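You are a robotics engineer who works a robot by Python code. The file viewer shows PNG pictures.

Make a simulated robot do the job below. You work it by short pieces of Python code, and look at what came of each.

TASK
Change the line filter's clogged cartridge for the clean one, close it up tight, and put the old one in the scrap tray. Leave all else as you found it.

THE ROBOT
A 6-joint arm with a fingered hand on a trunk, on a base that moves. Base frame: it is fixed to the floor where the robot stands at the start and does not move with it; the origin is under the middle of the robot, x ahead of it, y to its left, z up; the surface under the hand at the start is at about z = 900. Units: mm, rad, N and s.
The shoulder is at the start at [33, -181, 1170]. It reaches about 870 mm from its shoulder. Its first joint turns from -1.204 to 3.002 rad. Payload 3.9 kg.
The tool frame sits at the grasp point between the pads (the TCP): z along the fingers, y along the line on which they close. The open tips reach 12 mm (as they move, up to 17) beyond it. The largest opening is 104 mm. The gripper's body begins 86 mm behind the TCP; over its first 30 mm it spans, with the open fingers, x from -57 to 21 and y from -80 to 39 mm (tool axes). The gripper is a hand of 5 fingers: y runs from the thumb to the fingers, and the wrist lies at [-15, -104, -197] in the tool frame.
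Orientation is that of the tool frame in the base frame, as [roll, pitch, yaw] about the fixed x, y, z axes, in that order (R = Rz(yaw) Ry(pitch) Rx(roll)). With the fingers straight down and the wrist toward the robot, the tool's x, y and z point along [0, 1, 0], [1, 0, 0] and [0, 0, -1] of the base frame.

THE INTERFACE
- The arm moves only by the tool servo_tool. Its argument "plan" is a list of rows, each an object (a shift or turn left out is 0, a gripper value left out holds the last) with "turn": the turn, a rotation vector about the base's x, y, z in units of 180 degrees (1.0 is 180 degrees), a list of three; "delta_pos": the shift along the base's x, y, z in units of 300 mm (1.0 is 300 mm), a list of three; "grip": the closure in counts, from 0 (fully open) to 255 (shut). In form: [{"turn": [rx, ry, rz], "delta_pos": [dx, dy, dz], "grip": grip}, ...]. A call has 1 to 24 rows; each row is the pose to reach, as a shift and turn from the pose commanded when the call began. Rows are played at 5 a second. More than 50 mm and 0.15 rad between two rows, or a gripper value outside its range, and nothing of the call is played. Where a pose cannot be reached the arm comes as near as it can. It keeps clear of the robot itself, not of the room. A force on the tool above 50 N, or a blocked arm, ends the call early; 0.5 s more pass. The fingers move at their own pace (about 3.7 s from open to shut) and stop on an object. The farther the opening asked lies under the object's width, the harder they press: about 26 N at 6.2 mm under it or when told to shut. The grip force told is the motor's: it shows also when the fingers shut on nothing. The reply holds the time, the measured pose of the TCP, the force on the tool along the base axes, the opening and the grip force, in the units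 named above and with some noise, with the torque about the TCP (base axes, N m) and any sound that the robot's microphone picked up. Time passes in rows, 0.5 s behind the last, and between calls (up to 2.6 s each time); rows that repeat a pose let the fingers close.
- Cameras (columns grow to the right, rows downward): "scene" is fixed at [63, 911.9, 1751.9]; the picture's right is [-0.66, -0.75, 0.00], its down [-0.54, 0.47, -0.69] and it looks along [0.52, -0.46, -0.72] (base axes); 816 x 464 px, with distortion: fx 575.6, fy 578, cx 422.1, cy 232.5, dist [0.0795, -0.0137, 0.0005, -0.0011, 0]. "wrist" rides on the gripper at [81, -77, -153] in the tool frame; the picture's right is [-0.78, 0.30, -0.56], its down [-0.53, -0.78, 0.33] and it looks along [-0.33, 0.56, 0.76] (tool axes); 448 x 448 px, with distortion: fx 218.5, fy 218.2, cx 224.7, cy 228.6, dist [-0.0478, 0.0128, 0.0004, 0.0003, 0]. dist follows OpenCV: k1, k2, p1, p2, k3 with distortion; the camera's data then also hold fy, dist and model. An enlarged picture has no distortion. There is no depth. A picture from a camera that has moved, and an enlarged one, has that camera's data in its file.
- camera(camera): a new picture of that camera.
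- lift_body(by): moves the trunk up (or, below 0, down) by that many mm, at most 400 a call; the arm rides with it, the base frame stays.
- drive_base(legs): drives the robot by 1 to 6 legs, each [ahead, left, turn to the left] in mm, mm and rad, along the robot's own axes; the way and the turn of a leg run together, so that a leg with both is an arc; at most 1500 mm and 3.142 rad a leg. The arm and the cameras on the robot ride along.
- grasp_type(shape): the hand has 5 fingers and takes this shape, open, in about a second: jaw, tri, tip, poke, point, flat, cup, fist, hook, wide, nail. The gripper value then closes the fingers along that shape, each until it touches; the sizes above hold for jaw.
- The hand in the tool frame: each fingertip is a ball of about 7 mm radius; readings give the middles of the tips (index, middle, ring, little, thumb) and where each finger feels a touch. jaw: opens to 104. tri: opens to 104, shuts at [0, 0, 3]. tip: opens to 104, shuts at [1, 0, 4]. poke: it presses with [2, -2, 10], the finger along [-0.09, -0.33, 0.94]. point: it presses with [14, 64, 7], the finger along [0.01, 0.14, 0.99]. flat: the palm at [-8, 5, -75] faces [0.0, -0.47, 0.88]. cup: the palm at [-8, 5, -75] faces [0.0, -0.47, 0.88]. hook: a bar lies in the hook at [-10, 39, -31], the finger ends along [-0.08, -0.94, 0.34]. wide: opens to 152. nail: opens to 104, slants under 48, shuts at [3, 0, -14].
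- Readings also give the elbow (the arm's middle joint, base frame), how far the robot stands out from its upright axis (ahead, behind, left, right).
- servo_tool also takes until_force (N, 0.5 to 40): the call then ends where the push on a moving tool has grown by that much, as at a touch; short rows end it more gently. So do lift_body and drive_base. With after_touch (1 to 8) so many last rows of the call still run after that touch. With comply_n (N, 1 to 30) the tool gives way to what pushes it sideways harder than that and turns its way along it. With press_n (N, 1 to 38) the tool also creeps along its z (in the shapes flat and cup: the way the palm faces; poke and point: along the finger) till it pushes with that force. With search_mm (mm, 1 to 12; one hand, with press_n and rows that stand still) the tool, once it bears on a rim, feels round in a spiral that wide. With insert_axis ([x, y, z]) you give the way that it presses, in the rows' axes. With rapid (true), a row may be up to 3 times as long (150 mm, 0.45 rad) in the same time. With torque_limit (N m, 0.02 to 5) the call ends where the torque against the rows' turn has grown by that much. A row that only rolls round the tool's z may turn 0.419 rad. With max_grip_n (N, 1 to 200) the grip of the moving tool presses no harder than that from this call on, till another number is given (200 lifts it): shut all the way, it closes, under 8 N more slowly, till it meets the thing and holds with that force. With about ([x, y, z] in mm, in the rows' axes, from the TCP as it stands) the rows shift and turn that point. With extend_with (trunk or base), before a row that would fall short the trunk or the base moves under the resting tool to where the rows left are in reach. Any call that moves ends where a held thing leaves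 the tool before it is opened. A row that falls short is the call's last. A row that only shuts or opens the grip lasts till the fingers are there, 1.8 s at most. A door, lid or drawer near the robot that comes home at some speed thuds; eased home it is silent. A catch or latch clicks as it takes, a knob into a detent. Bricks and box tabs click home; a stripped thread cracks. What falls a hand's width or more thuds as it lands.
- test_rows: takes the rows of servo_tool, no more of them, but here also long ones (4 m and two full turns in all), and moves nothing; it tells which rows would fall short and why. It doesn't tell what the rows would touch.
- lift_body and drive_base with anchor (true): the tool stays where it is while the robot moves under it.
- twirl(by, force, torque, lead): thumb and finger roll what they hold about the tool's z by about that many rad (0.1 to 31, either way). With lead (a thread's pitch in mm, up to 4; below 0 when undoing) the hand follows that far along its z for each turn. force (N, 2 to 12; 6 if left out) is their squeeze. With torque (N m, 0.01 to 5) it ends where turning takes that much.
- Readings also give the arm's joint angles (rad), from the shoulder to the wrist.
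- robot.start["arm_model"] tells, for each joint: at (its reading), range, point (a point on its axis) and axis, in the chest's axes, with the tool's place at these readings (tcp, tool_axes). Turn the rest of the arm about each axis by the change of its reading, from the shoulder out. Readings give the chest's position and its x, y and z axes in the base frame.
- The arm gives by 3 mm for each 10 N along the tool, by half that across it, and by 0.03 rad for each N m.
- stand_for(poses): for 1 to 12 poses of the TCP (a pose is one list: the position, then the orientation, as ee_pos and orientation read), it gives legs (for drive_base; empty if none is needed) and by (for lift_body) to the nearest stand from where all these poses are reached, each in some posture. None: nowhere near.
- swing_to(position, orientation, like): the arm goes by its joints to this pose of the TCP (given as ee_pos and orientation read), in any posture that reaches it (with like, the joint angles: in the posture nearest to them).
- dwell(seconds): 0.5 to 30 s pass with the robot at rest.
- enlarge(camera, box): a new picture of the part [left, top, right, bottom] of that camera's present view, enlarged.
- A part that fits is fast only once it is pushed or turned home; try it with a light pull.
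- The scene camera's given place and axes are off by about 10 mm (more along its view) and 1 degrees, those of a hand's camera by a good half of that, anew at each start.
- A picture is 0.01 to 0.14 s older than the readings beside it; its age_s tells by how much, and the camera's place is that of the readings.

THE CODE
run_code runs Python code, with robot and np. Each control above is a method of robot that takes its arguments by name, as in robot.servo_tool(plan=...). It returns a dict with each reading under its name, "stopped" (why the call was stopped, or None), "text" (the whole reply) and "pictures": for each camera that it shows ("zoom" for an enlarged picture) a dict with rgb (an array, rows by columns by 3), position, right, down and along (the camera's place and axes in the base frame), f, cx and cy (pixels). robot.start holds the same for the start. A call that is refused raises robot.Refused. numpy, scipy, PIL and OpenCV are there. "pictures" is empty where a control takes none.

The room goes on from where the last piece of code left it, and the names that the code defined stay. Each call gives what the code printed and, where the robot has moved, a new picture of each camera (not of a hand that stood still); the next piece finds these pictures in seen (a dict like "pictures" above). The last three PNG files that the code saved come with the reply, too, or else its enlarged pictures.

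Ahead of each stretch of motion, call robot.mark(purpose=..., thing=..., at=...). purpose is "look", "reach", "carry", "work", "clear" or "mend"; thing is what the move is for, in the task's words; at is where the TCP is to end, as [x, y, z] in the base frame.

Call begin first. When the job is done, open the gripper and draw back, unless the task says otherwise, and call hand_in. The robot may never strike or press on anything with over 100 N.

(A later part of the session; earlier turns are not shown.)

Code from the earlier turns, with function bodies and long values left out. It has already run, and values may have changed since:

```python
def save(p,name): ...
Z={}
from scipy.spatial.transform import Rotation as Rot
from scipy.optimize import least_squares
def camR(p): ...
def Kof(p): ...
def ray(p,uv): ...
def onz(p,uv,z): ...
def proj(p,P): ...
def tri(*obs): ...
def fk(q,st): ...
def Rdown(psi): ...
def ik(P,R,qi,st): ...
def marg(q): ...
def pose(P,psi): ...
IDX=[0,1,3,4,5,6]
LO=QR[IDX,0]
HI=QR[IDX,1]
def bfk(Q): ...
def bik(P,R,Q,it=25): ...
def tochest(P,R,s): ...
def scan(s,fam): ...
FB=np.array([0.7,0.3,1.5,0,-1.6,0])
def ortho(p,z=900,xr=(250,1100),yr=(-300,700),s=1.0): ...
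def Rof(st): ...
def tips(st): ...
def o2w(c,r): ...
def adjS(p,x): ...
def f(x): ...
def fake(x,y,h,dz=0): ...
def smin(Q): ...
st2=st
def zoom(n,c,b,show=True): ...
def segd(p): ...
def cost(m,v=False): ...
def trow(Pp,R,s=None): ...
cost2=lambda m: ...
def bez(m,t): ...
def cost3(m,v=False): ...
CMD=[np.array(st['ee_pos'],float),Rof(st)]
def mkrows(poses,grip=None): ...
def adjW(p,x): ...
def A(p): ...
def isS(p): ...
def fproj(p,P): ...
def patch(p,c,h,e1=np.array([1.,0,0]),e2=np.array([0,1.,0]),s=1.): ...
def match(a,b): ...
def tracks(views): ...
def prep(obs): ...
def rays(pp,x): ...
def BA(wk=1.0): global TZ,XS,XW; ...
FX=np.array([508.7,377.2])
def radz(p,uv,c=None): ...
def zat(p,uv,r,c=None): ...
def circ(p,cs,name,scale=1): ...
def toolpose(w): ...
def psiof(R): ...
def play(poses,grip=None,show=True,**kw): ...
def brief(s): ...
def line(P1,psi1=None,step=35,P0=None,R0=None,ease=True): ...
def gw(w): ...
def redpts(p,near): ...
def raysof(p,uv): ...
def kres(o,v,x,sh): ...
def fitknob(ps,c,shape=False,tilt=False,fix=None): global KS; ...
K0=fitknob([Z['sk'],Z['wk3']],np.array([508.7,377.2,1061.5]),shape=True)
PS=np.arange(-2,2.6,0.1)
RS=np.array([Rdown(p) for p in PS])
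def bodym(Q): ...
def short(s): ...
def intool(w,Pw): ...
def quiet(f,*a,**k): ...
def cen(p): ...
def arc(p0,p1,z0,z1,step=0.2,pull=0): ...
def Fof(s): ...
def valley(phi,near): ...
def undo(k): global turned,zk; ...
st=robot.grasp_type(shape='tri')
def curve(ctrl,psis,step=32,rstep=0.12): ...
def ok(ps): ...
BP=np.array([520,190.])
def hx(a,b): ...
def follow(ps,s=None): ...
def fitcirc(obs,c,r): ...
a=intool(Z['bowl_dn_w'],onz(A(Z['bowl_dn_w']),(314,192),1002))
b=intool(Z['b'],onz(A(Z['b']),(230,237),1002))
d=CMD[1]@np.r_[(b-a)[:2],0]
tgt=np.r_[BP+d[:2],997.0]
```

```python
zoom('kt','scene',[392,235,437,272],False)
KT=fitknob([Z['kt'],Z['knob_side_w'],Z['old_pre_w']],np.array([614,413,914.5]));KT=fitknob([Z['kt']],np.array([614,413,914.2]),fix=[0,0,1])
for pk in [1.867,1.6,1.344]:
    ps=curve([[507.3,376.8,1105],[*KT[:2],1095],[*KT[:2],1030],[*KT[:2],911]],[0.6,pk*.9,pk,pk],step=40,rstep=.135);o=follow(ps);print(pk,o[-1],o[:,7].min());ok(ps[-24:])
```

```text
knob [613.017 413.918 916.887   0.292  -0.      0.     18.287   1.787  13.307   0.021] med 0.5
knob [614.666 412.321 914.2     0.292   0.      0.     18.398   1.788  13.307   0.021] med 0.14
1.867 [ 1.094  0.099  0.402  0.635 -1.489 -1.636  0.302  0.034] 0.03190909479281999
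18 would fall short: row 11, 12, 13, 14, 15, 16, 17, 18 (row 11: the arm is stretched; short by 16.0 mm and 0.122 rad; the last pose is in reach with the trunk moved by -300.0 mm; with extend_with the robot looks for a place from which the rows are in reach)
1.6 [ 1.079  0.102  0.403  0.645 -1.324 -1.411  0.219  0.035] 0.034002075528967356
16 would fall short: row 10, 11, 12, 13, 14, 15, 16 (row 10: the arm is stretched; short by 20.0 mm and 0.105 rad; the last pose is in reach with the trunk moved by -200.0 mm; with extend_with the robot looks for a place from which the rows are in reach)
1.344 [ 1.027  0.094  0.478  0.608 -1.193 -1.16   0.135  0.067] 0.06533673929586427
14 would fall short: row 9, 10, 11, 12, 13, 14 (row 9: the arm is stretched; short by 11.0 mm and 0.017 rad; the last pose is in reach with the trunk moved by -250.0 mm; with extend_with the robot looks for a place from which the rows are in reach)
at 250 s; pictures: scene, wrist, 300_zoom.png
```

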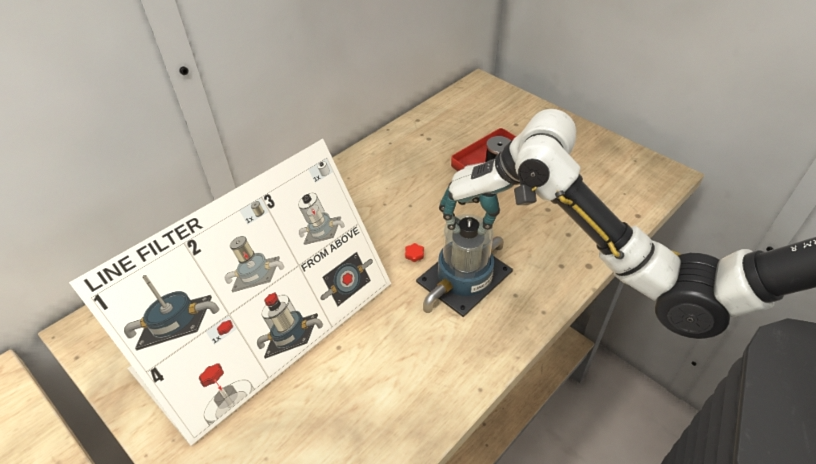

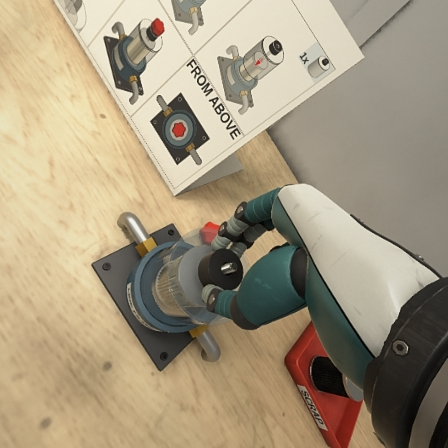

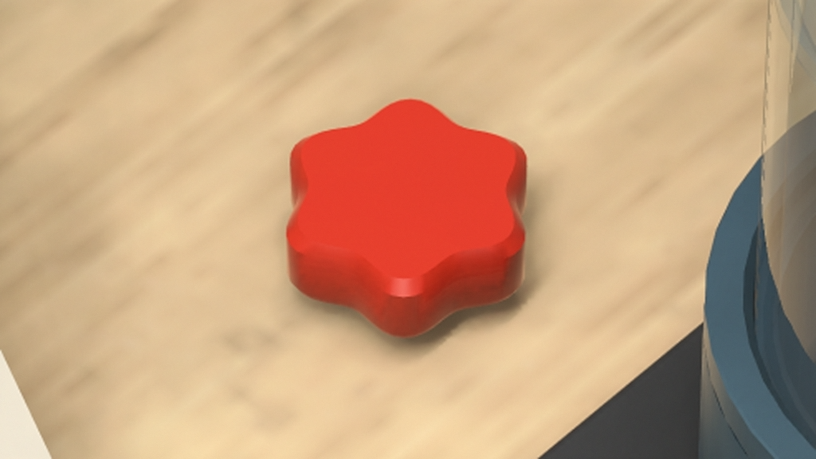

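```python
for s_,psi in [(st,-0.39),(st,-0.5),(st2,0.55),(st2,0.5)]:
    qq,e=ik(np.array([508.7,377.2,1063]),Rdown(psi),[0.7,0.1,0,1.5,0,-1.6,0],s_);print(qq,bodym(qq[IDX][None]))
res=[]
for x in [-100,-80,-60,-40,-20]:
  for y in [300,350,400,450,500,550]:
    for h in [0.385,0.5,0.6,0.7,0.8,0.9]:
        s_=fake(x,y,h);a,b=tochest(np.array([[614,413,910.],[614,413,1090]]),np.array([Rdown(1.867),Rdown(1.6)]),s_);Qk,e=bik(a,b,np.tile([0.8,0.3,0.9,0.7,-1.5,-1.3],(2,1)))
        if e.max()>.003 or Qk[0,2]<0.5 or np.minimum(Qk-LO,HI-Qk).min()<0.03:continue
        Pc,Rc=tochest(np.tile([508.7,377.2,1068],(len(PS),1)),RS,s_);Q,e=bik(Pc,Rc,np.tile(FB,(len(PS),1)))
        okk=(e<.003)&(np.minimum(Q-LO,HI-Q).min(1)>0.02)&(bodym(Q)>0.05)&(smin(Q)>0.1);i=j=26
        if not okk[i]:continue
        while i>0 and okk[i-1]:i-=1
        while j<len(PS)-1 and okk[j+1]:j+=1
        res.append((round(float(np.hypot(x+102,y-350)+150*abs(h-.385))),x,y,h,float(PS[i].round(1)),float(PS[j].round(1)),Qk[0]))
res.sort(key=lambda r:r[0])
for r in res[:20]:print(r)
```

```text
[ 0.649 -0.255  0.     1.435 -0.688 -1.608  0.684] [0.023]
[ 0.669 -0.265  0.     1.384 -0.744 -1.634  0.795] [0.022]
[ 0.598 -0.247  0.     1.652 -0.081 -1.624 -0.234] [0.008]
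[ 0.594 -0.263  0.     1.65  -0.126 -1.611 -0.197] [-0.009]
(109, -40, 350, 0.7, -0.6, 2.2, array([ 0.787,  0.447,  0.774,  0.953, -1.55 , -1.476]))
(112, -40, 400, 0.6, -0.7, 2.1, array([ 0.884,  0.405,  0.623,  0.898, -1.567, -1.602]))
(113, -20, 400, 0.5, -0.2, 1.9, array([ 0.883,  0.291,  0.674,  0.829, -1.59 , -1.584]))
(114, -20, 350, 0.6, -0.1, 2.0, array([ 0.804,  0.325,  0.806,  0.867, -1.574, -1.468]))
(127, -40, 300, 0.7, -0.7, 2.1, array([ 0.931,  0.353,  0.559,  0.853, -1.468, -1.516]))
(128, -20, 300, 0.6, 0.3, 1.9, array([ 0.93 ,  0.235,  0.602,  0.783, -1.484, -1.497]))
(128, -20, 400, 0.6, -0.6, 2.1, array([ 0.72 ,  0.421,  0.909,  0.96 , -1.621, -1.473]))
(129, -20, 350, 0.7, -0.5, 2.3, array([ 0.657,  0.46 ,  0.995,  0.998, -1.578, -1.369]))
(142, -40, 300, 0.8, -0.4, 2.3, array([ 0.734,  0.486,  0.842,  0.989, -1.51 , -1.384]))
(143, -20, 300, 0.7, -0.2, 2.1, array([ 0.761,  0.359,  0.867,  0.893, -1.537, -1.38 ]))
(147, -20, 450, 0.5, -0.8, 2.0, array([ 0.819,  0.38 ,  0.754,  0.902, -1.643, -1.604]))
(158, -20, 300, 0.8, -0.4, 2.4, array([ 0.616,  0.497,  1.039,  1.025, -1.526, -1.285]))
at 250 s; pictures: none, as the robot has not moved
```

```python
robot.mark(purpose='clear',thing="line filter's bowl",at=[507.3,376.8,1095])
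play([(np.array([507.3,376.8,1040.5]),Rdown(0.6))]*2,grip=gw(50),show=False);short(st)
play(line([507.3,376.8,1098],step=20),grip=gw(56),show=False);short(st)
robot.mark(purpose='mend',thing="line filter's knob",at=[614,413,912])
st=robot.drive_base(legs=[[58.5,-23,0.295]],anchor=True);print(st['text'])
CMD[:]=[np.array(st['ee_pos'],float),Rof(st)]
pk=1.865;KP0=np.array([614.3,412.8])
ps=curve([[*KP0,1100],[*KP0,1040],[*KP0,911]],[pk*.92,pk,pk],step=40,rstep=.135);o=follow(ps);print(np.c_[np.array([p for p,r in ps]).round(),o]);ok(ps)
print(bfk(o[-1:,:6])[3]@np.array(st['chest axes'])+st['chest position'])
```

```text
t 251.3 p [ 508.2  376.3 1040.1] tilt [-0.002 -0.   ] psi 0.603 F [ 0.2 -0.5 -0.5] T [-0.02, -0.01, -0.01] w 47.7 g 0.0 [8.8, 31.3, 2.4] [-0.8, -34.1, 2.6] None []
t 253.0 p [ 506.3  376.5 1096.2] tilt [-0.002 -0.   ] psi 0.603 F [-0.4 -0.8  0.3] T [0.01, -0.04, 0.02] w 54.6 g 0.2 [9.2, 34.5, 2.6] [-0.5, -35.6, 3.3] None []
time: 256.1
ee_pos: [507.4, 376.2, 1098.5]
orientation: [3.138, -0.002, 2.17]
ft_force: [0.0, -0.6, 0.4]
torque: [-0.01, 0.03, 0.01]
width: 54.6
grasp_force: 0.0
shape: tri
fingertips: [[9.2, 34.5, 2.6], [-8.6, 35.0, 4.0], [-25.3, -6.9, -54.7], [-36.1, -9.2, -62.5], [-0.5, -35.6, 3.3]]
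joint angles: [0.22, 0.599, 0.0, 2.258, 0.501, -1.745, 0.426]
elbow: [270.9, 130.7, 1089.2]
trunk travel left (down, up): [-452.0, 5.0]
robot x, y, heading: [-37.3, 351.4, 0.674]
stands out: [504.0, 307.0, 284.0, 446.0]
chest position: [-59.0, 332.8, 1348.3]
chest axes: [[0.7785, 0.6277, -0.0004], [-0.6277, 0.7785, 0.0029], [0.0021, -0.002, 1.0]]
[[ 512.     378.    1099.       0.243    0.601    2.223    0.535   -1.73     0.377    0.       0.182]
 [ 518.     380.    1099.       0.252    0.635    2.197    0.6     -1.692    0.335    0.       0.189]
 [ 525.     382.    1099.       0.267    0.667    2.16     0.675   -1.652    0.272    0.       0.198]
 [ 534.     385.    1098.       0.292    0.692    2.111    0.756   -1.617    0.184    0.       0.212]
 [ 543.     388.    1098.       0.329    0.705    2.048    0.839   -1.595    0.07     0.       0.231]
 [ 554.     392.    1097.       0.378    0.704    1.97     0.919   -1.593   -0.068    0.       0.253]
 [ 565.     396.    1096.       0.44     0.69     1.877    0.989   -1.611   -0.224    0.       0.278]
 [ 577.     400.    1095.       0.512    0.664    1.769    1.043   -1.649   -0.391    0.       0.3  ]
 [ 588.     404.    1092.       0.592    0.631    1.645    1.078   -1.701   -0.564    0.       0.313]
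 [ 600.     408.    1088.       0.676    0.593    1.507    1.089   -1.759   -0.742    0.       0.309]
 [ 610.     411.    1081.       0.76     0.554    1.356    1.076   -1.812   -0.923    0.       0.287]
 [ 614.     413.    1056.       0.793    0.521    1.228    1.05    -1.819   -1.086    0.       0.261]
 [ 614.     413.    1023.       0.775    0.501    1.155    1.026   -1.776   -1.177    0.       0.247]
 [ 614.     413.     992.       0.763    0.482    1.081    1.002   -1.727   -1.252    0.       0.23 ]
 [ 614.     413.     966.       0.761    0.465    1.003    0.98    -1.678   -1.319    0.       0.21 ]
 [ 614.     413.     943.       0.768    0.449    0.922    0.961   -1.633   -1.379    0.       0.188]
 [ 614.     413.     925.       0.782    0.436    0.843    0.946   -1.592   -1.433    0.       0.164]
 [ 614.     413.     911.       0.799    0.426    0.771    0.933   -1.557   -1.477    0.       0.142]]
18 every row is in reach
[[[  39.371  269.906 1348.964]
  [  83.093  215.621 1348.77 ]
  [ 353.406  258.339 1160.151]
  [ 447.856  286.611 1135.98 ]
  [ 658.981  317.17  1108.333]
  [ 649.384  348.831 1064.379]]]
at 256 s; pictures: scene, wrist
```

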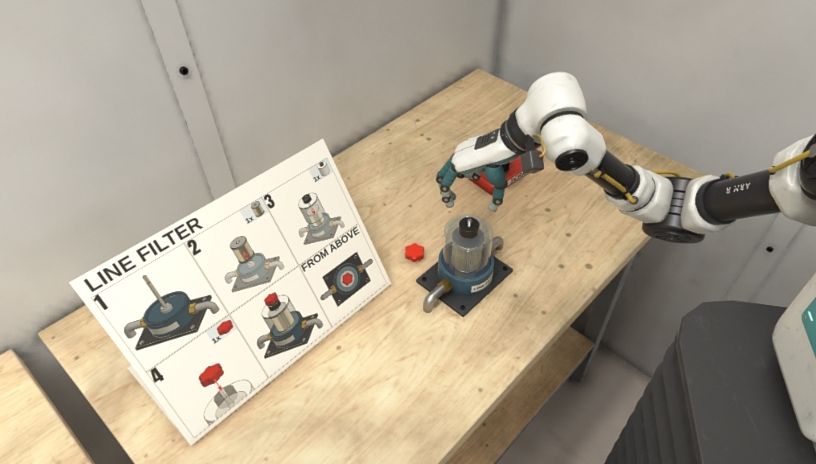

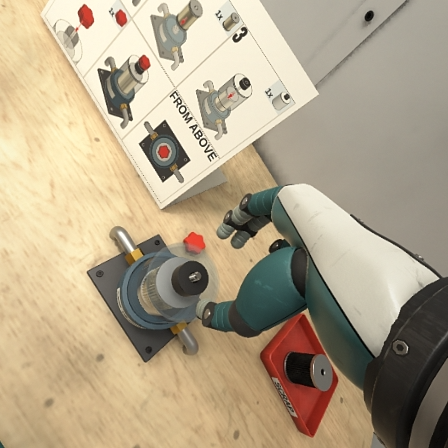

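```python
_,_,AA,PP=bfk(o[-1:,:6]);a=AA[0,3]@np.array(st['chest axes']);p4=PP[0,3]@np.array(st['chest axes'])+st['chest position']
dd=min(np.linalg.norm(p4+a*t-[508.7,377.2,1058]) for t in range(0,210,5));print(dd,p4+a*206)
ps=curve([[*KP0,1100],[*KP0,1040],[*KP0,942]],[pk*.92,pk,pk],step=32,rstep=.135)
if dd>75 and ok(ps): play(ps,show=False);short(st)
zoom('a','scene',[360,130,560,300]);zoom('b','wrist',[130,195,280,345]);print(toolpose(Z['b']))
k=fitknob([Z['b']],np.array([614,413,914.5]),fix=[0,0,1]);print(intool(Z['b'],k[:3]))
```

```text
102.68088895773528 [ 639.182  362.413 1145.336]
18 every row is in reach
t 260.3 p [614.  413.4 939.8] tilt [-0.005 -0.004] psi 1.860 F [ 0.4 -0.6 -0.5] T [-0.01, 0.03, -0.02] w 54.6 g 0.1 [9.2, 34.5, 2.6] [-0.5, -35.6, 3.3] None []
(array([616.105, 414.372, 939.142]), array([[-0.958, -0.288, -0.002],
       [-0.288,  0.958, -0.003],
       [ 0.003, -0.002, -1.   ]]))
knob [613.931 418.103 914.5     0.278  -0.      0.     18.586   1.788  13.307   0.022] med 0.26
[ 0.942  4.258 24.634]
at 260 s; pictures: scene, wrist, a.png, b.png
```

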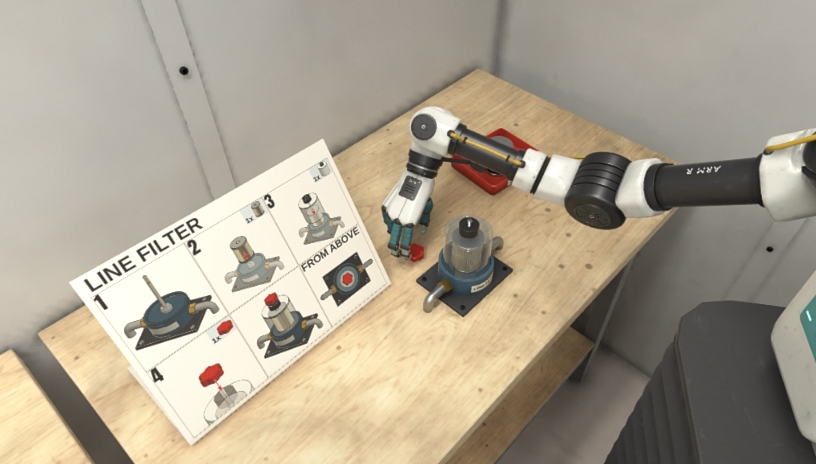

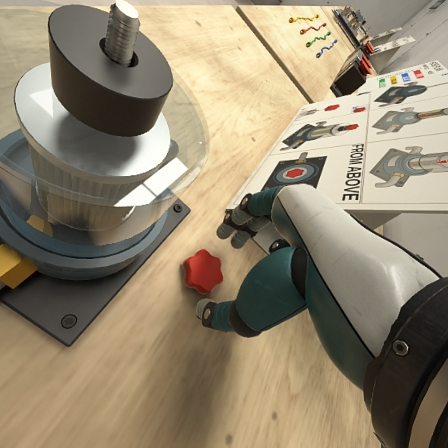

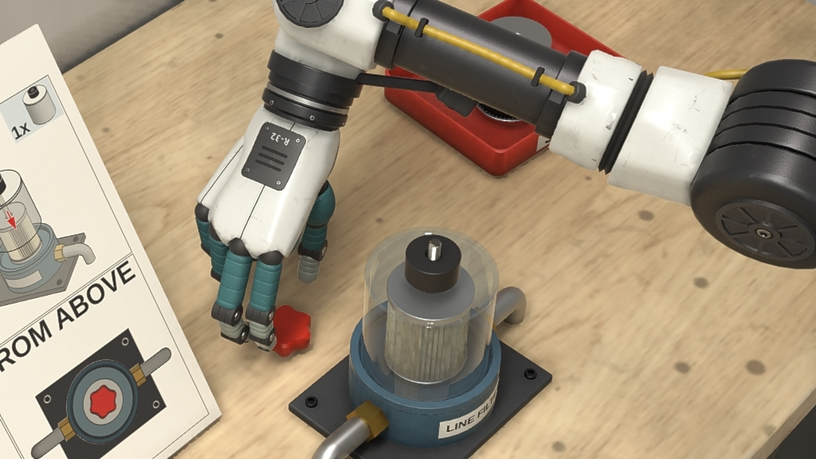

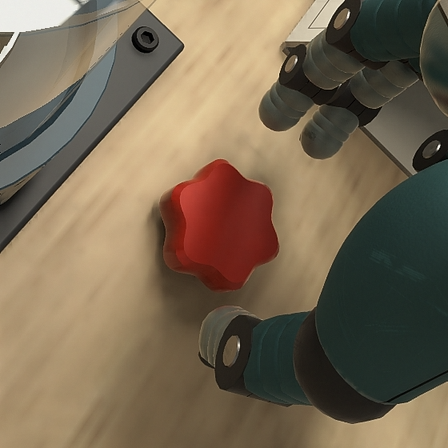

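```python
Z['kp_w']=Z['b'];k=fitknob([Z['b'],Z['kt']],np.array([614,413,917.]));k=fitknob([Z['b']],np.array([614,413,917.9]),fix=[0,0,1]);b=intool(Z['b'],k[:3]);print(b)
d=CMD[1]@np.r_[(b-[-1.2,0,0])[:2],0];tgt=np.r_[KP0+d[:2],CMD[0][2]-b[2]-3.5];print(tgt)
robot.mark(purpose='mend',thing="line filter's knob",at=[float(x) for x in tgt])
play(line(tgt,1.855,step=8),until_force=3,show=False);short(st)
zoom('b0','wrist',[160,215,280,335]);k=fitknob([Z['b0']],np.array([614,413,917.9]),fix=[0,0,1]);b=intool(Z['b0'],k[:3]);print(b)
if not st['stopped'] and np.abs(b-[-1.2,0,-3.5]).max()<2.5:
    play([tuple(CMD)],grip=gw(20),max_grip_n=10)
zoom('a','scene',[375,205,455,280]);zoom('b','wrist',[160,215,280,335]);print(toolpose(Z['b']))
```

```text
knob [611.587 415.303 919.129   0.293   0.      0.     18.264   1.787  13.307   0.021] med 0.3
knob [612.647 415.996 917.9     0.285  -0.      0.     18.586   1.788  13.307   0.022] med 0.28
[ 2.788  2.602 21.243]
[609.729 414.134 917.257]
t 262.0 p [610.3 414.7 915.8] tilt [-0.005 -0.004] psi 1.860 F [ 0.1 -0.1  0. ] T [0.01, 0.01, -0.01] w 54.6 g 0.0 [9.2, 34.5, 2.6] [-0.5, -35.6, 3.3] None []
knob [612.854 416.011 917.9     0.284  -0.     -0.     18.083   1.787  13.307   0.022] med 0.14
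[-0.738  0.741 -2.499]
time: 263.3 | ee_pos: [610.4, 414.6, 916.0] | orientation: [-3.139, -0.006, -2.852] | ft_force: [-0.1, 0.4, 0.5] | mean force: [0.1, 0.07, 0.39] | torque: [-0.02, 0.02, -0.03] | width: 33.8 | grasp_force: 10.6 | shape: tri | fingertips: [[8.3, 23.8, 4.2], [-9.9, 23.7, 4.0], [-24.2, -6.5, -60.7], [-35.9, -6.5, -66.4], [-0.4, -25.0, 1.9]] | touch: [[6.4, 18.8, 4.5], [-7.1, 19.4, 4.8], -, -, [0.7, -20.2, 3.2]] | joint angles: [0.74, 0.436, 0.0, 0.899, 0.956, -1.59, -1.407] | joints allow a turn about the tool's z of: [3.316, -0.175]
(array([612.466, 414.945, 915.584]), array([[-0.958, -0.286, -0.002],
       [-0.286,  0.958, -0.002],
       [ 0.003, -0.002, -1.   ]]))
at 263 s; pictures: scene, wrist, b0.png, a.png, b.png
```

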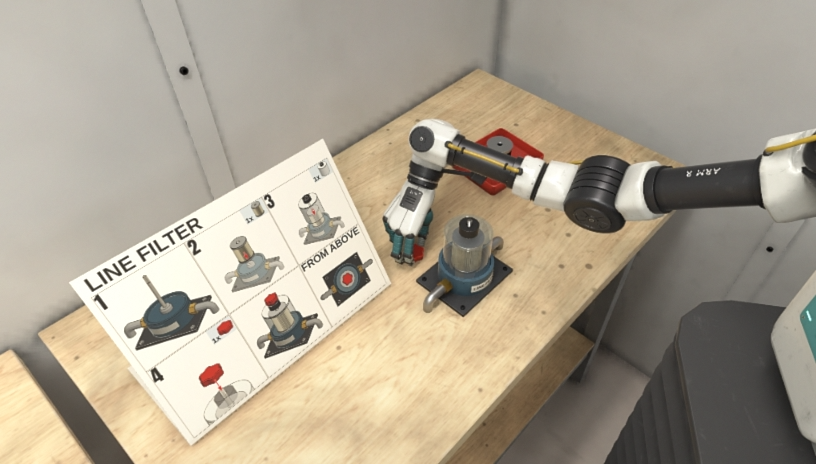

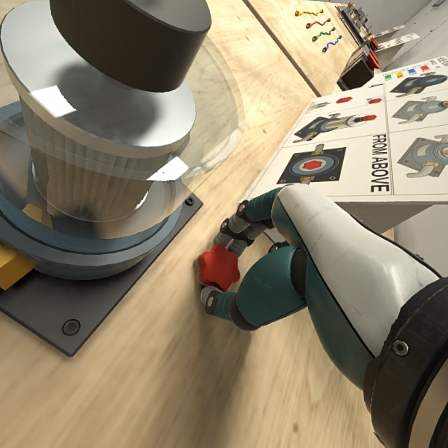

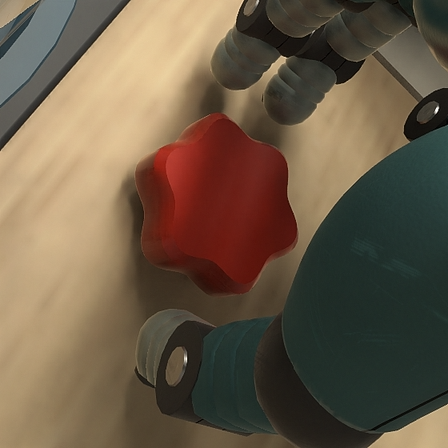

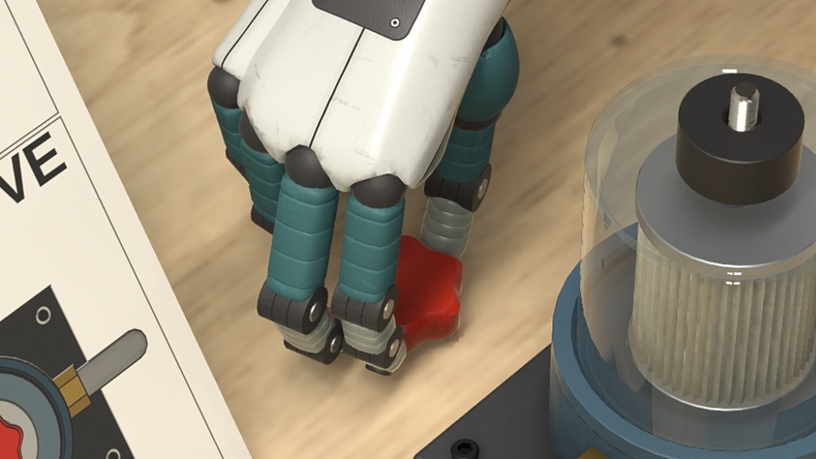

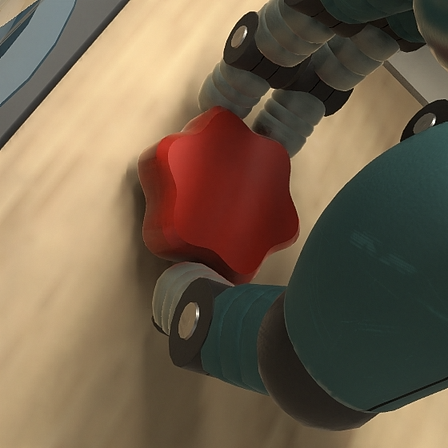

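```python
Z['kh0']=Z['b'];k=fitknob([Z['a'],Z['b']],k[:3],tilt=True);print(intool(Z['b'],k[:3]))
def redmask(p):
    im=np.asarray(p['rgb']).astype(float);return (im[...,0]>1.9*im[...,1])&(im[...,0]>1.9*im[...,2])&(im[...,0]>45)
robot.mark(purpose='carry',thing="line filter's knob",at=[508.5,377.2,1066])
c0=CMD[0].copy();play(line(c0+[1,0,16],step=8,ease=False),show=False);short(st)
zoom('b0','wrist',[160,215,280,335]);m0,m1=redmask(Z['kh0']),redmask(Z['b0']);iou=(m0&m1).sum()/(m0|m1).sum();print(iou)
if not st['stopped'] and iou>0.9:
    ps=curve([[614,413,1040],[610,412,1108],[507,377,1108],[507,377,1086]],[1.855]*4,step=24);print(np.array([p for p,r in ps]).round())
    if ok(ps): play(ps,show=False);short(st)
zoom('a','scene',[435,180,510,245]);zoom('b','wrist',[160,215,280,335]);print(toolpose(Z['b']),st['joint angles'])
```

```text
knob [611.444 417.361 919.202   0.239  -0.042  -0.034  18.104   1.788  13.307   0.022] med 0.36
[ 0.299  2.602 -3.621]
t 264.4 p [610.4 414.  930.9] tilt [-0.003 -0.004] psi 1.860 F [-0.7 -0.5 -0.1] T [0.01, -0.01, -0.01] w 33.8 g 9.3 [8.3, 23.8, 4.2] [-0.4, -25.0, 1.9] None []
0.9621118651038454
[[ 611.  414.  942.]
 [ 611.  414.  954.]
 [ 612.  414.  968.]
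 [ 612.  414.  986.]
 [ 612.  413. 1005.]
 [ 613.  413. 1027.]
 [ 613.  413. 1049.]
 [ 612.  413. 1073.]
 [ 604.  410. 1094.]
 [ 586.  404. 1105.]
 [ 566.  397. 1108.]
 [ 547.  391. 1108.]
 [ 531.  385. 1106.]
 [ 518.  381. 1101.]
 [ 509.  378. 1094.]
 [ 507.  377. 1086.]]
16 every row is in reach
t 268.2 p [ 506.6  376.6 1084.2] tilt [-0.002 -0.002] psi 1.851 F [ 0.  -0.7  0. ] T [0.01, -0.01, -0.04] w 33.6 g 10.0 [8.3, 23.8, 4.2] [0.7, -26.1, 2.1] None []
(array([ 508.099,  378.232, 1084.477]), array([[-0.96 , -0.279, -0.002],
       [-0.279,  0.96 , -0.003],
       [ 0.002, -0.002, -1.   ]])) [0.389, 0.826, 0.0, 1.894, 1.45, -1.707, -0.707]
at 268 s; pictures: scene, wrist, b0.png, a.png, b.png
```

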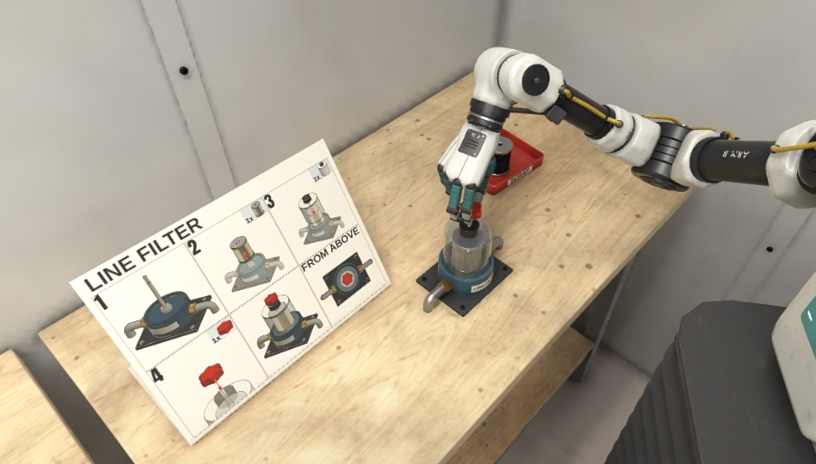

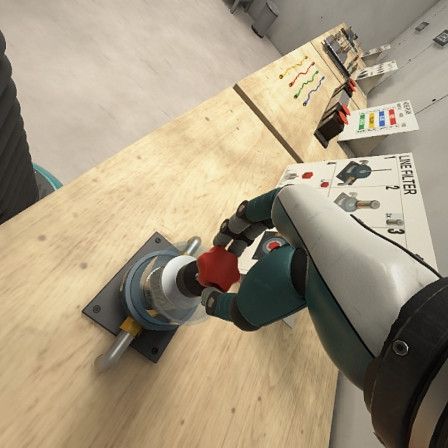

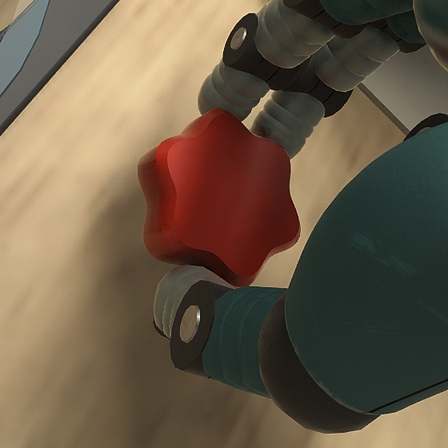

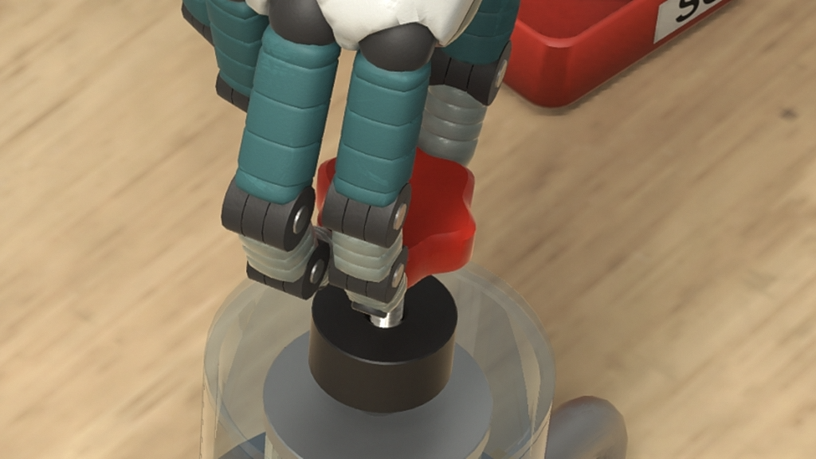

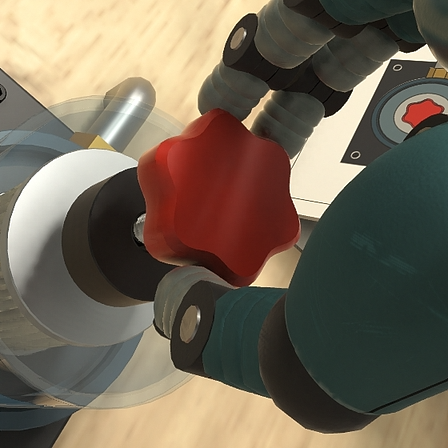

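```python
from scipy.ndimage import map_coordinates
Z['kh_s']=Z['a'];Z['kh_w']=Z['b']
def subpts(p,near,keep=None):
    uv=redpts(p,near);im=np.asarray(p['rgb']).astype(float);t=np.roll(uv,-1,0)-np.roll(uv,1,0);n=np.c_[t[:,1],-t[:,0]];n/=np.linalg.norm(n,axis=1)[:,None]+1e-9
    if (n*(uv-uv.mean(0))).sum()<0:n=-n
    s=np.linspace(-4,5,37);X=uv[:,None]+s[None,:,None]*n[:,None];C=np.stack([map_coordinates(im[...,c],[X[...,1],X[...,0]],order=1) for c in range(3)],-1)
    a=C[:,4:8].mean(1);b=C[:,-8:-4].mean(1);u=np.einsum('nsc,nc->ns',C-a[:,None],b-a)/(((b-a)**2).sum(1)[:,None]+1e-6)
    off=s[6]+(1-np.clip(u[:,6:-6],0,1)).sum(1)*0.25-0.125;o=uv+n*off[:,None]
    return o if keep is None else o[keep(o[:,0],o[:,1])]
def kres2(o,v,x,sh):
    R=Rot.from_rotvec([x[4],x[5],0]).as_matrix();o=(o-x[:3])@R;v=v@R
    zs=-np.r_[0,sh[4]*.5,np.linspace(sh[4],sh[2]-sh[5],16),sh[2]-sh[5]*.5,sh[2]];t=(zs[None]-o[2])/v[:,2:];X=o[0]+t*v[:,:1];Y=o[1]+t*v[:,1:2];th=np.arctan2(Y,X)-x[3]
    ch=np.maximum(0,sh[4]+zs)+np.maximum(0,sh[5]-(zs+sh[2]))
    return (np.hypot(X,Y)-(sh[0]+sh[1]*np.cos(6*th)+sh[3]*np.cos(12*th)-ch)).min(1)
cal=[(Z['sk'],[508.8,377.1,1061.8,.6]),(Z['wk3'],[509.3,377.2,1061.8,.6]),(Z['kg'],[509.1,376.5,1061.8,.6]),(Z['kt'],[612.5,414.5,918,.29]),(Z['kp_w'],[612.6,416,918,.29])]
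rs=[raysof(p,subpts(p,c[:3])) for p,c in cal]
def f(y): return np.concatenate([kres2(*rs[i],np.r_[y[6+3*i:8+3*i],cal[i][1][2],y[8+3*i],0,0],y[:6]) for i in range(5)])
s=least_squares(f,np.r_[18.6,1.8,13.3,0,1,1,np.ravel([[c[0],c[1],c[3]] for p,c in cal])],loss='soft_l1',f_scale=.15);KS2=s.x[:6];print(KS2,s.x[6:].reshape(-1,3),np.median(np.abs(s.fun)))
def fk2(obs,x0,free):
    rs=[raysof(p,subpts(p,x0[:3],kp)) for p,kp in obs];x0=np.array(x0,float)
    def f(y):
        x=x0.copy();x[free]=y;return np.concatenate([kres2(o,v,x,KS2) for o,v in rs])
    s=least_squares(f,x0[free],loss='soft_l1',f_scale=.15);x=x0.copy();x[free]=s.x;print(x,np.median(np.abs(s.fun)).round(3));return x
for p,c in cal: fk2([(p,None)],c+[0,0],[0,1,3,4,5])
kw=lambda u,v:~((u>165)&(u<240)&(v>250));ks=lambda u,v:(u>420)|(u<322)
print('held');xw=fk2([(Z['kh_w'],kw)],[508,379,1087.5,.27,0,0],[0,1,3,4,5]);fk2([(Z['kh_w'],kw)],xw,[0,1,2,3,4,5]);xs=fk2([(Z['kh_s'],ks)],[508,379,1087.5,.27,0,0],[0,1,3,4,5]);xb=fk2([(Z['kh_s'],ks),(Z['kh_w'],kw)],xw,[0,1,2,3,4,5])
circ(Z['kh_w'],[(FX,18,1044.3),(FX,18,1026.5),(FX,28.5,1012.5),(FX,4,1044.3)],'b.png',2);circ(Z['kh_s'],[(FX,18,1044.3),(FX,18,1026.5),(FX,28.5,1012.5),(FX,4,1044.3)],'a.png')
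```

```text
[18.876  1.834 18.599  0.056  3.306  4.93 ] [[509.816 375.501   0.595]
 [510.091 377.333   0.605]
 [510.49  376.883   0.603]
 [613.319 413.469   0.292]
 [613.438 417.403   0.282]] 0.165728213208979
[ 509.812  375.634 1061.8      0.589   -0.014   -0.   ] 0.116
[ 509.972  377.256 1061.8      0.608    0.008   -0.013] 0.156
[ 510.252  377.299 1061.8      0.582   -0.042   -0.022] 0.138
[613.392 413.423 918.      0.29    0.005   0.008] 0.143
[613.566 417.989 918.      0.272  -0.057   0.002] 0.226
held
[ 508.215  381.23  1087.5      0.256   -0.008   -0.054] 0.139
[ 508.046  380.92  1088.182    0.254   -0.019   -0.048] 0.139
[ 508.434  376.419 1087.5     -0.012   -9.04    -6.292] 0.13
[ 507.126  379.969 1090.138    0.238   -0.05    -0.058] 0.209
at 268 s; pictures: b.png, a.png
```

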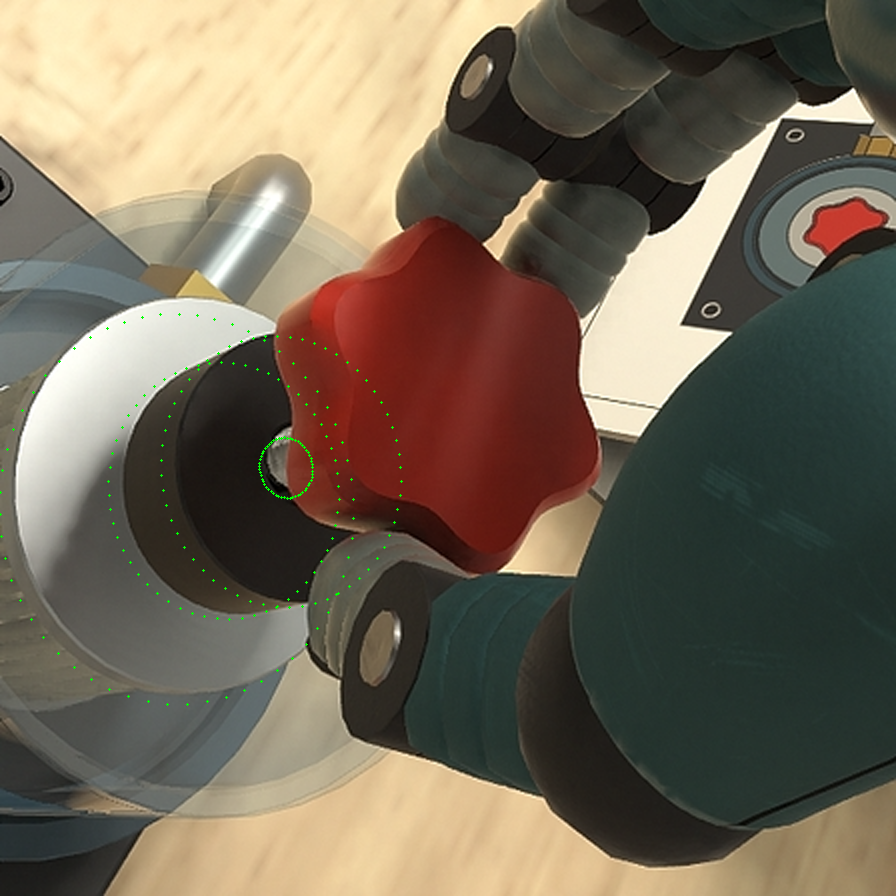

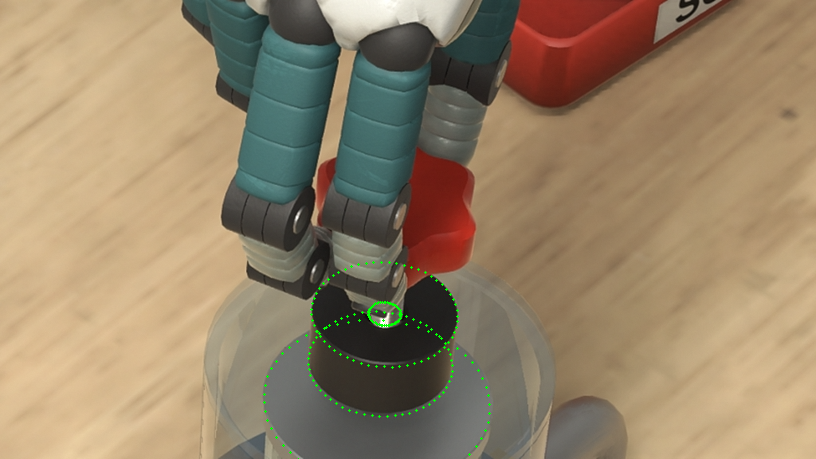

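```python
def f(y): return np.concatenate([kres2(*rs[i],np.r_[y[4+3*i:6+3*i],cal[i][1][2],y[6+3*i],0,0],np.r_[y[:4],1.2,1.2]) for i in range(4)])
s=least_squares(f,np.r_[18.6,1.8,13.3,0,np.ravel([[c[0],c[1],c[3]] for p,c in cal[:4]])],loss='soft_l1',f_scale=.15);KS2=np.r_[s.x[:4],1.2,1.2];print(KS2,s.x[4:].reshape(-1,3),np.median(np.abs(s.fun)));ref_s=s.x[4:6]
for p,c in cal[1:]: fk2([(p,None)],c+[0,0],[0,1,2,3,4,5] if not isS(p) else [0,1,3,4,5])
print('held');xw=fk2([(Z['kh_w'],kw)],[508,379,1087.5,.27,0,0],[0,1,2,3,4,5]);fk2([(Z['kh0'],kw)],[612,416,919,.27,0,0],[0,1,2,3,4,5]);fk2([(Z['b0'],kw)],[612,416,934,.27,0,0],[0,1,2,3,4,5])
xs=fk2([(Z['kh_s'],ks)],np.r_[508,378,1087.5,xw[3:]],[0,1])
bw=fitcirc([(Z['kh_w'],np.array([(177,450),(183,405),(205,365),(250,338),(185,505),(215,555),(255,588),(295,602)])/2)],[508,377,1045.7],18);print(bw)
bw2=fitcirc([(Z['kh_w'],np.array([(125,470),(140,410),(170,378),(135,530),(170,585),(230,613)])/2)],[508,377,1028],18);print(bw2)
sw_=onz(A(Z['kh_w']),(147,228),1045.7);print(sw_)
us=np.array([.756,.654]);dw=FX-A(Z['kh_w'])['position'][:2];uw=np.array([dw[1],-dw[0]])/np.linalg.norm(dw)
def hub(x): return (x[:3]+Rot.from_rotvec([x[4],x[5],0]).apply([0,0,-16]))[:2]
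es=(hub(xs)-ref_s)@us;ew=[(hub(xw)-b[:2])@uw for b in (bw[0],bw2[0],sw_)];print(es,ew,(onz(A(Z['bare']),(406,56),1057.7)[:2]-ref_s)@us)
err=np.linalg.solve([us,uw],[es,np.mean(ew)]);print('knob hub minus stud',err)
```

```text
[18.706  1.821 13.065  0.041  1.2    1.2  ] [[508.542 376.975   0.597]
 [509.249 377.263   0.606]
 [509.099 376.546   0.605]
 [612.05  414.621   0.291]] 0.17423913507598776
[ 508.903  377.128 1062.745    0.608    0.01     0.006] 0.17
[ 509.735  377.073 1060.718    0.583   -0.043   -0.015] 0.148
[612.095 414.589 918.      0.29    0.004   0.007] 0.168
[613.542 417.798 915.876   0.271  -0.041  -0.006] 0.219
held
[ 507.867  380.423 1087.029    0.253   -0.024   -0.045] 0.126
[612.272 418.305 916.85    0.245  -0.004  -0.04 ] 0.189
[611.106 416.423 933.032   0.293   0.465  -0.235] 0.574
[ 507.033  378.647 1087.5      0.253   -0.024   -0.045] 0.178
(array([ 508.954,  378.096, 1047.518]), np.float64(0.42))
(array([ 508.417,  376.895, 1033.408]), np.float64(0.26))
[ 508.305  378.509 1045.7  ]
0.25045502988280166 [np.float64(-1.3075774761130845), np.float64(-1.4650069262118637), np.float64(-0.539424804550698)] 0.1866658447673664
knob hub minus stud [-0.625  1.105]
at 268 s; pictures: none, as the robot has not moved
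```

```python
SC=np.array([507.9,376.1]);Rk=Rot.from_rotvec([-0.008,0.028,0]).as_matrix()@Rdown(1.855)
robot.mark(purpose='carry',thing="line filter's knob",at=[*SC,1065])
ps=[(np.r_[SC,1082],Rk),(np.r_[SC,1078],Rk)];ps+=line([*SC,1061],step=1.5,ease=False,P0=ps[-1][0],R0=Rk)
play(ps,until_force=2.5)
zoom('a','scene',[435,180,510,245]);zoom('b','wrist',[160,215,280,335]);print(toolpose(Z['b']))
xs=fk2([(Z['a'],ks)],np.r_[ref_s,1068,.26,0,0],[2,3]);xw=fk2([(Z['b'],kw)],[508,379,1068,.27,0,0],[0,1,2,3,4,5])
```

```text
time: 271.0 | ee_pos: [507.7, 376.0, 1064.9] | orientation: [-3.141, -0.032, -2.852] | ft_force: [-2.8, 0.9, -0.8] | torque: [0.04, 0.02, 0.01] | width: 33.1 | grasp_force: 7.0 | shape: tri | fingertips: [[9.5, 24.1, 4.5], [-10.3, 23.8, 4.4], [-25.4, -4.7, -65.5], [-36.3, -6.5, -71.2], [-1.0, -25.6, 3.5]] | touch: [[7.9, 18.3, 4.1], [-8.6, 18.9, 4.1], -, -, [1.2, -20.0, 3.6]] | joint angles: [0.38, 0.792, 0.0, 1.845, 1.429, -1.721, -0.747] | joints allow a turn about the tool's z of: [2.443, -0.349] | stopped in row 12: the force on the tool changed by as much as was asked; the commanded pose now lies on the row's line, as far along as the tool got
(array([ 510.539,  376.555, 1066.302]), array([[-0.958, -0.285, -0.028],
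       [-0.285,  0.958, -0.008],
       [ 0.029, -0.   , -1.   ]]))
[ 508.542  376.975 1067.103    0.255    0.       0.   ] 0.287
[ 510.095  378.683 1068.767    0.26    -0.017   -0.013] 0.107
at 271 s; pictures: scene, wrist, a.png, b.png
```

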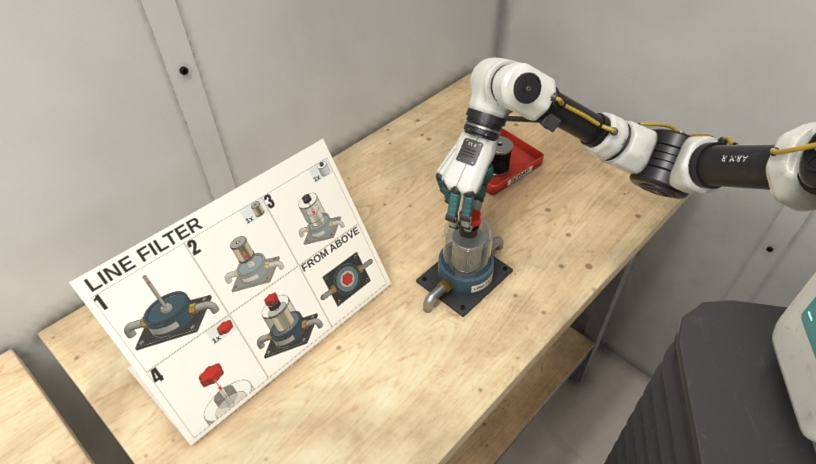

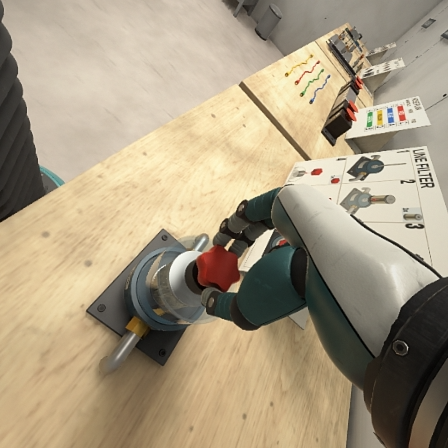

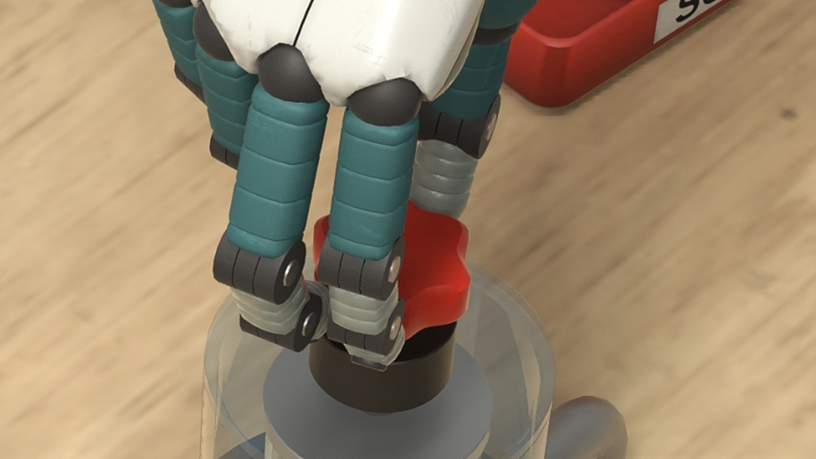

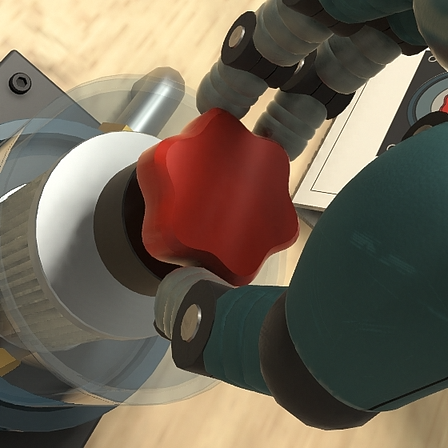

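```python
CMD[:]=[np.r_[SC,1066.0],Rk];Tt=Rdown(1.855).T@Rk;dk=np.array([-0.3,0.9,0])
CB=np.array([507.0,377.3]);CA=np.array([508.0,377.2]);PB=1.855;PA=PB-2.094
def arc2(p0,p1,z0,z1,step=0.16,T=np.eye(3),d=np.zeros(3),pull=0):
    n=int(np.ceil(abs(p1-p0)/step));t=np.arange(1,n+1)/n;t=0.5*t+0.5*(0.5-0.5*np.cos(np.pi*t));o=[]
    for u in t:
        p=p0+(p1-p0)*u;o.append((np.r_[cen(p),z0+(z1-z0)*u+pull*max(0,(u-.7)/.3)]-Rdown(p)@d,Rdown(p)@T))
    return o
robot.mark(purpose='work',thing="line filter's knob",at=[508,377,1060])
if ok(arc2(PB,PA,1064.2,1063.8,T=Tt,d=dk)):
    play(arc2(PB,0.8,1064.2,1064.0,T=Tt,d=dk,step=.14),torque_limit=0.15)
zoom('a','scene',[435,180,510,245]);zoom('b','wrist',[160,215,280,335]);print(toolpose(Z['b']))
k=fitknob([Z['a']],np.r_[K0[:2],1066],fix=[1,1,0])
```

```text
14 every row is in reach
time: 273.1 | ee_pos: [505.7, 377.0, 1065.0] | orientation: [3.139, -0.031, 2.368] | ft_force: [0.9, -0.9, 1.9] | torque: [-0.01, -0.03, 0.04] | width: 33.0 | grasp_force: 9.6 | shape: tri | fingertips: [[9.0, 23.0, 4.0], [-10.7, 23.2, 3.8], [-25.4, -4.7, -65.5], [-36.3, -6.5, -71.2], [-1.0, -25.6, 3.5]] | touch: [[7.0, 18.3, 3.8], [-9.1, 18.7, 3.6], -, -, [-0.5, -20.1, 3.6]] | joint angles: [0.103, 0.742, 0.0, 2.215, 0.705, -1.499, 0.335] | joints allow a turn about the tool's z of: [1.396, -1.396]
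(array([ 507.383,  376.642, 1064.323]), array([[-0.716,  0.698, -0.02 ],
       [ 0.698,  0.716,  0.023],
       [ 0.03 ,  0.003, -1.   ]]))
knob [ 508.866  377.134 1066.58     0.318   -0.       0.      18.587    1.787   13.307    0.021] med 0.24
at 273 s; pictures: scene, wrist, a.png, b.png
```

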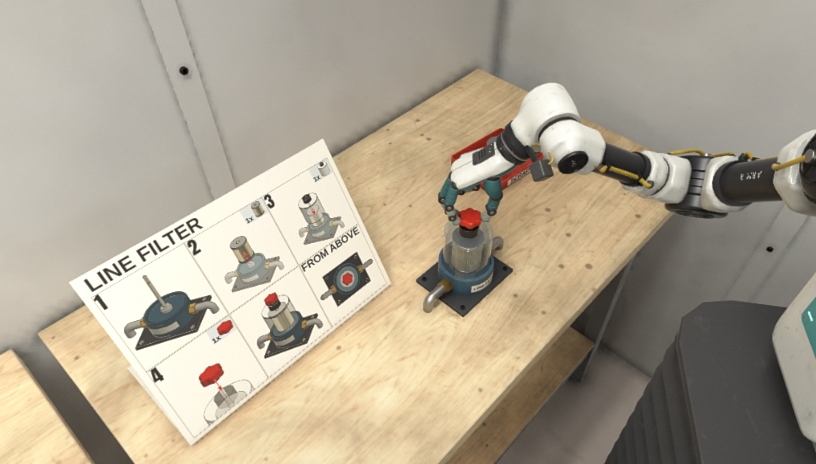

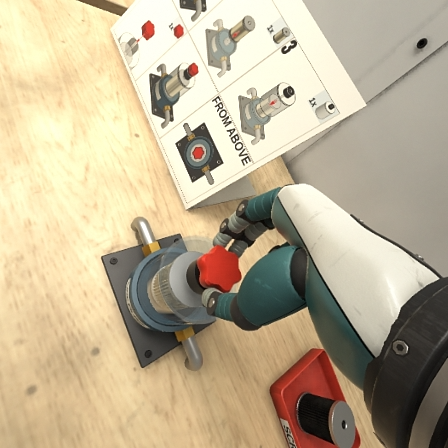

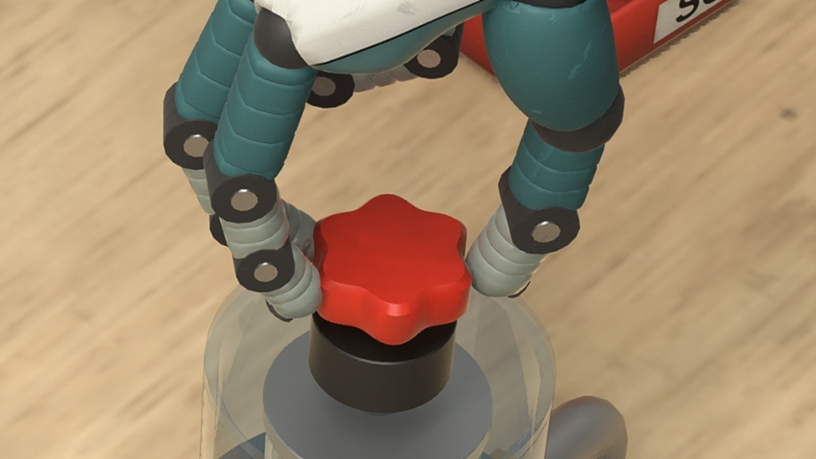

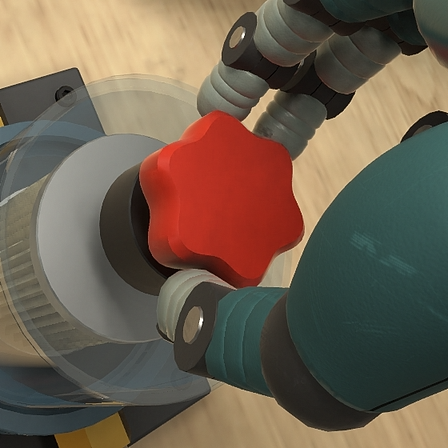

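```python
CA=np.array([508.8,376.8]);CB=np.array([507.0,377.2])
def look():
    zoom('a','scene',[435,180,510,245]);zoom('b','wrist',[160,215,280,335])
    k=quiet(fitknob,[Z['a']],np.r_[K0[:2],1064],fix=[1,1,0]);print('  knob',k[2].round(2),(k[3]%(np.pi/3)).round(3),'tool',toolpose(Z['b'])[0]);return k
play(arc2(0.8,PA,1064.0,1063.8,T=Tt,d=dk,step=.14),torque_limit=0.15,show=False);short(st);k=look()
def doup(k,lim=0.2,gn=14):
    pb=float(np.clip(valley(k[3],1.75),1.2,1.98));z=k[2]-2.3;p0=psiof(CMD[1]);d=np.array([-0.3,0.3,0])
    play([tuple(CMD)]+arc2(p0,pb,CMD[0][2],z,step=.22,d=d),grip=gw(52),show=False)
    if st['stopped']:short(st);return None
    play([tuple(CMD)]+arc2(pb,PA,z,z-0.6,step=.18,d=d),grip=gw(24),max_grip_n=gn,torque_limit=lim,show=False);short(st)
    return look()
for i in range(2):
    if st['stopped']:break
    zl=k[2];k=doup(k)
    if k is None or abs(zl-k[2]-0.42)>0.25:break
```

```text
t 275.0 p [ 507.4  376.6 1063.3] tilt [0.001 0.034] psi -0.239 F [-1.2 -2.   1.7] T [-0.03, 0.03, 0.04] w 33.2 g 10.1 [9.1, 23.8, 3.1] [-1.0, -25.6, 3.5] None []
  knob 1066.42 0.329 tool [ 506.553  377.341 1063.912]
t 282.3 p [ 507.1  375.6 1063.3] tilt [-0.005  0.004] psi -0.241 F [-2.3 -2.2 -0.6] T [0.0, 0.0, 0.05] w 31.1 g 13.5 [9.0, 21.6, 4.3] [-0.8, -25.5, 2.9] None []
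  knob 1065.98 0.283 tool [ 506.21   376.019 1062.84 ]
t 289.4 p [ 507.8  375.5 1062.2] tilt [ 0.003 -0.001] psi -0.244 F [-1.6 -2.3 -0.2] T [-0.03, 0.04, 0.04] w 32.0 g 13.9 [8.8, 21.9, 4.2] [-0.6, -26.3, 2.8] None []
  knob 1065.57 0.274 tool [ 507.136  374.896 1063.544]
at 289 s; pictures: scene, wrist, a.png, b.png
```

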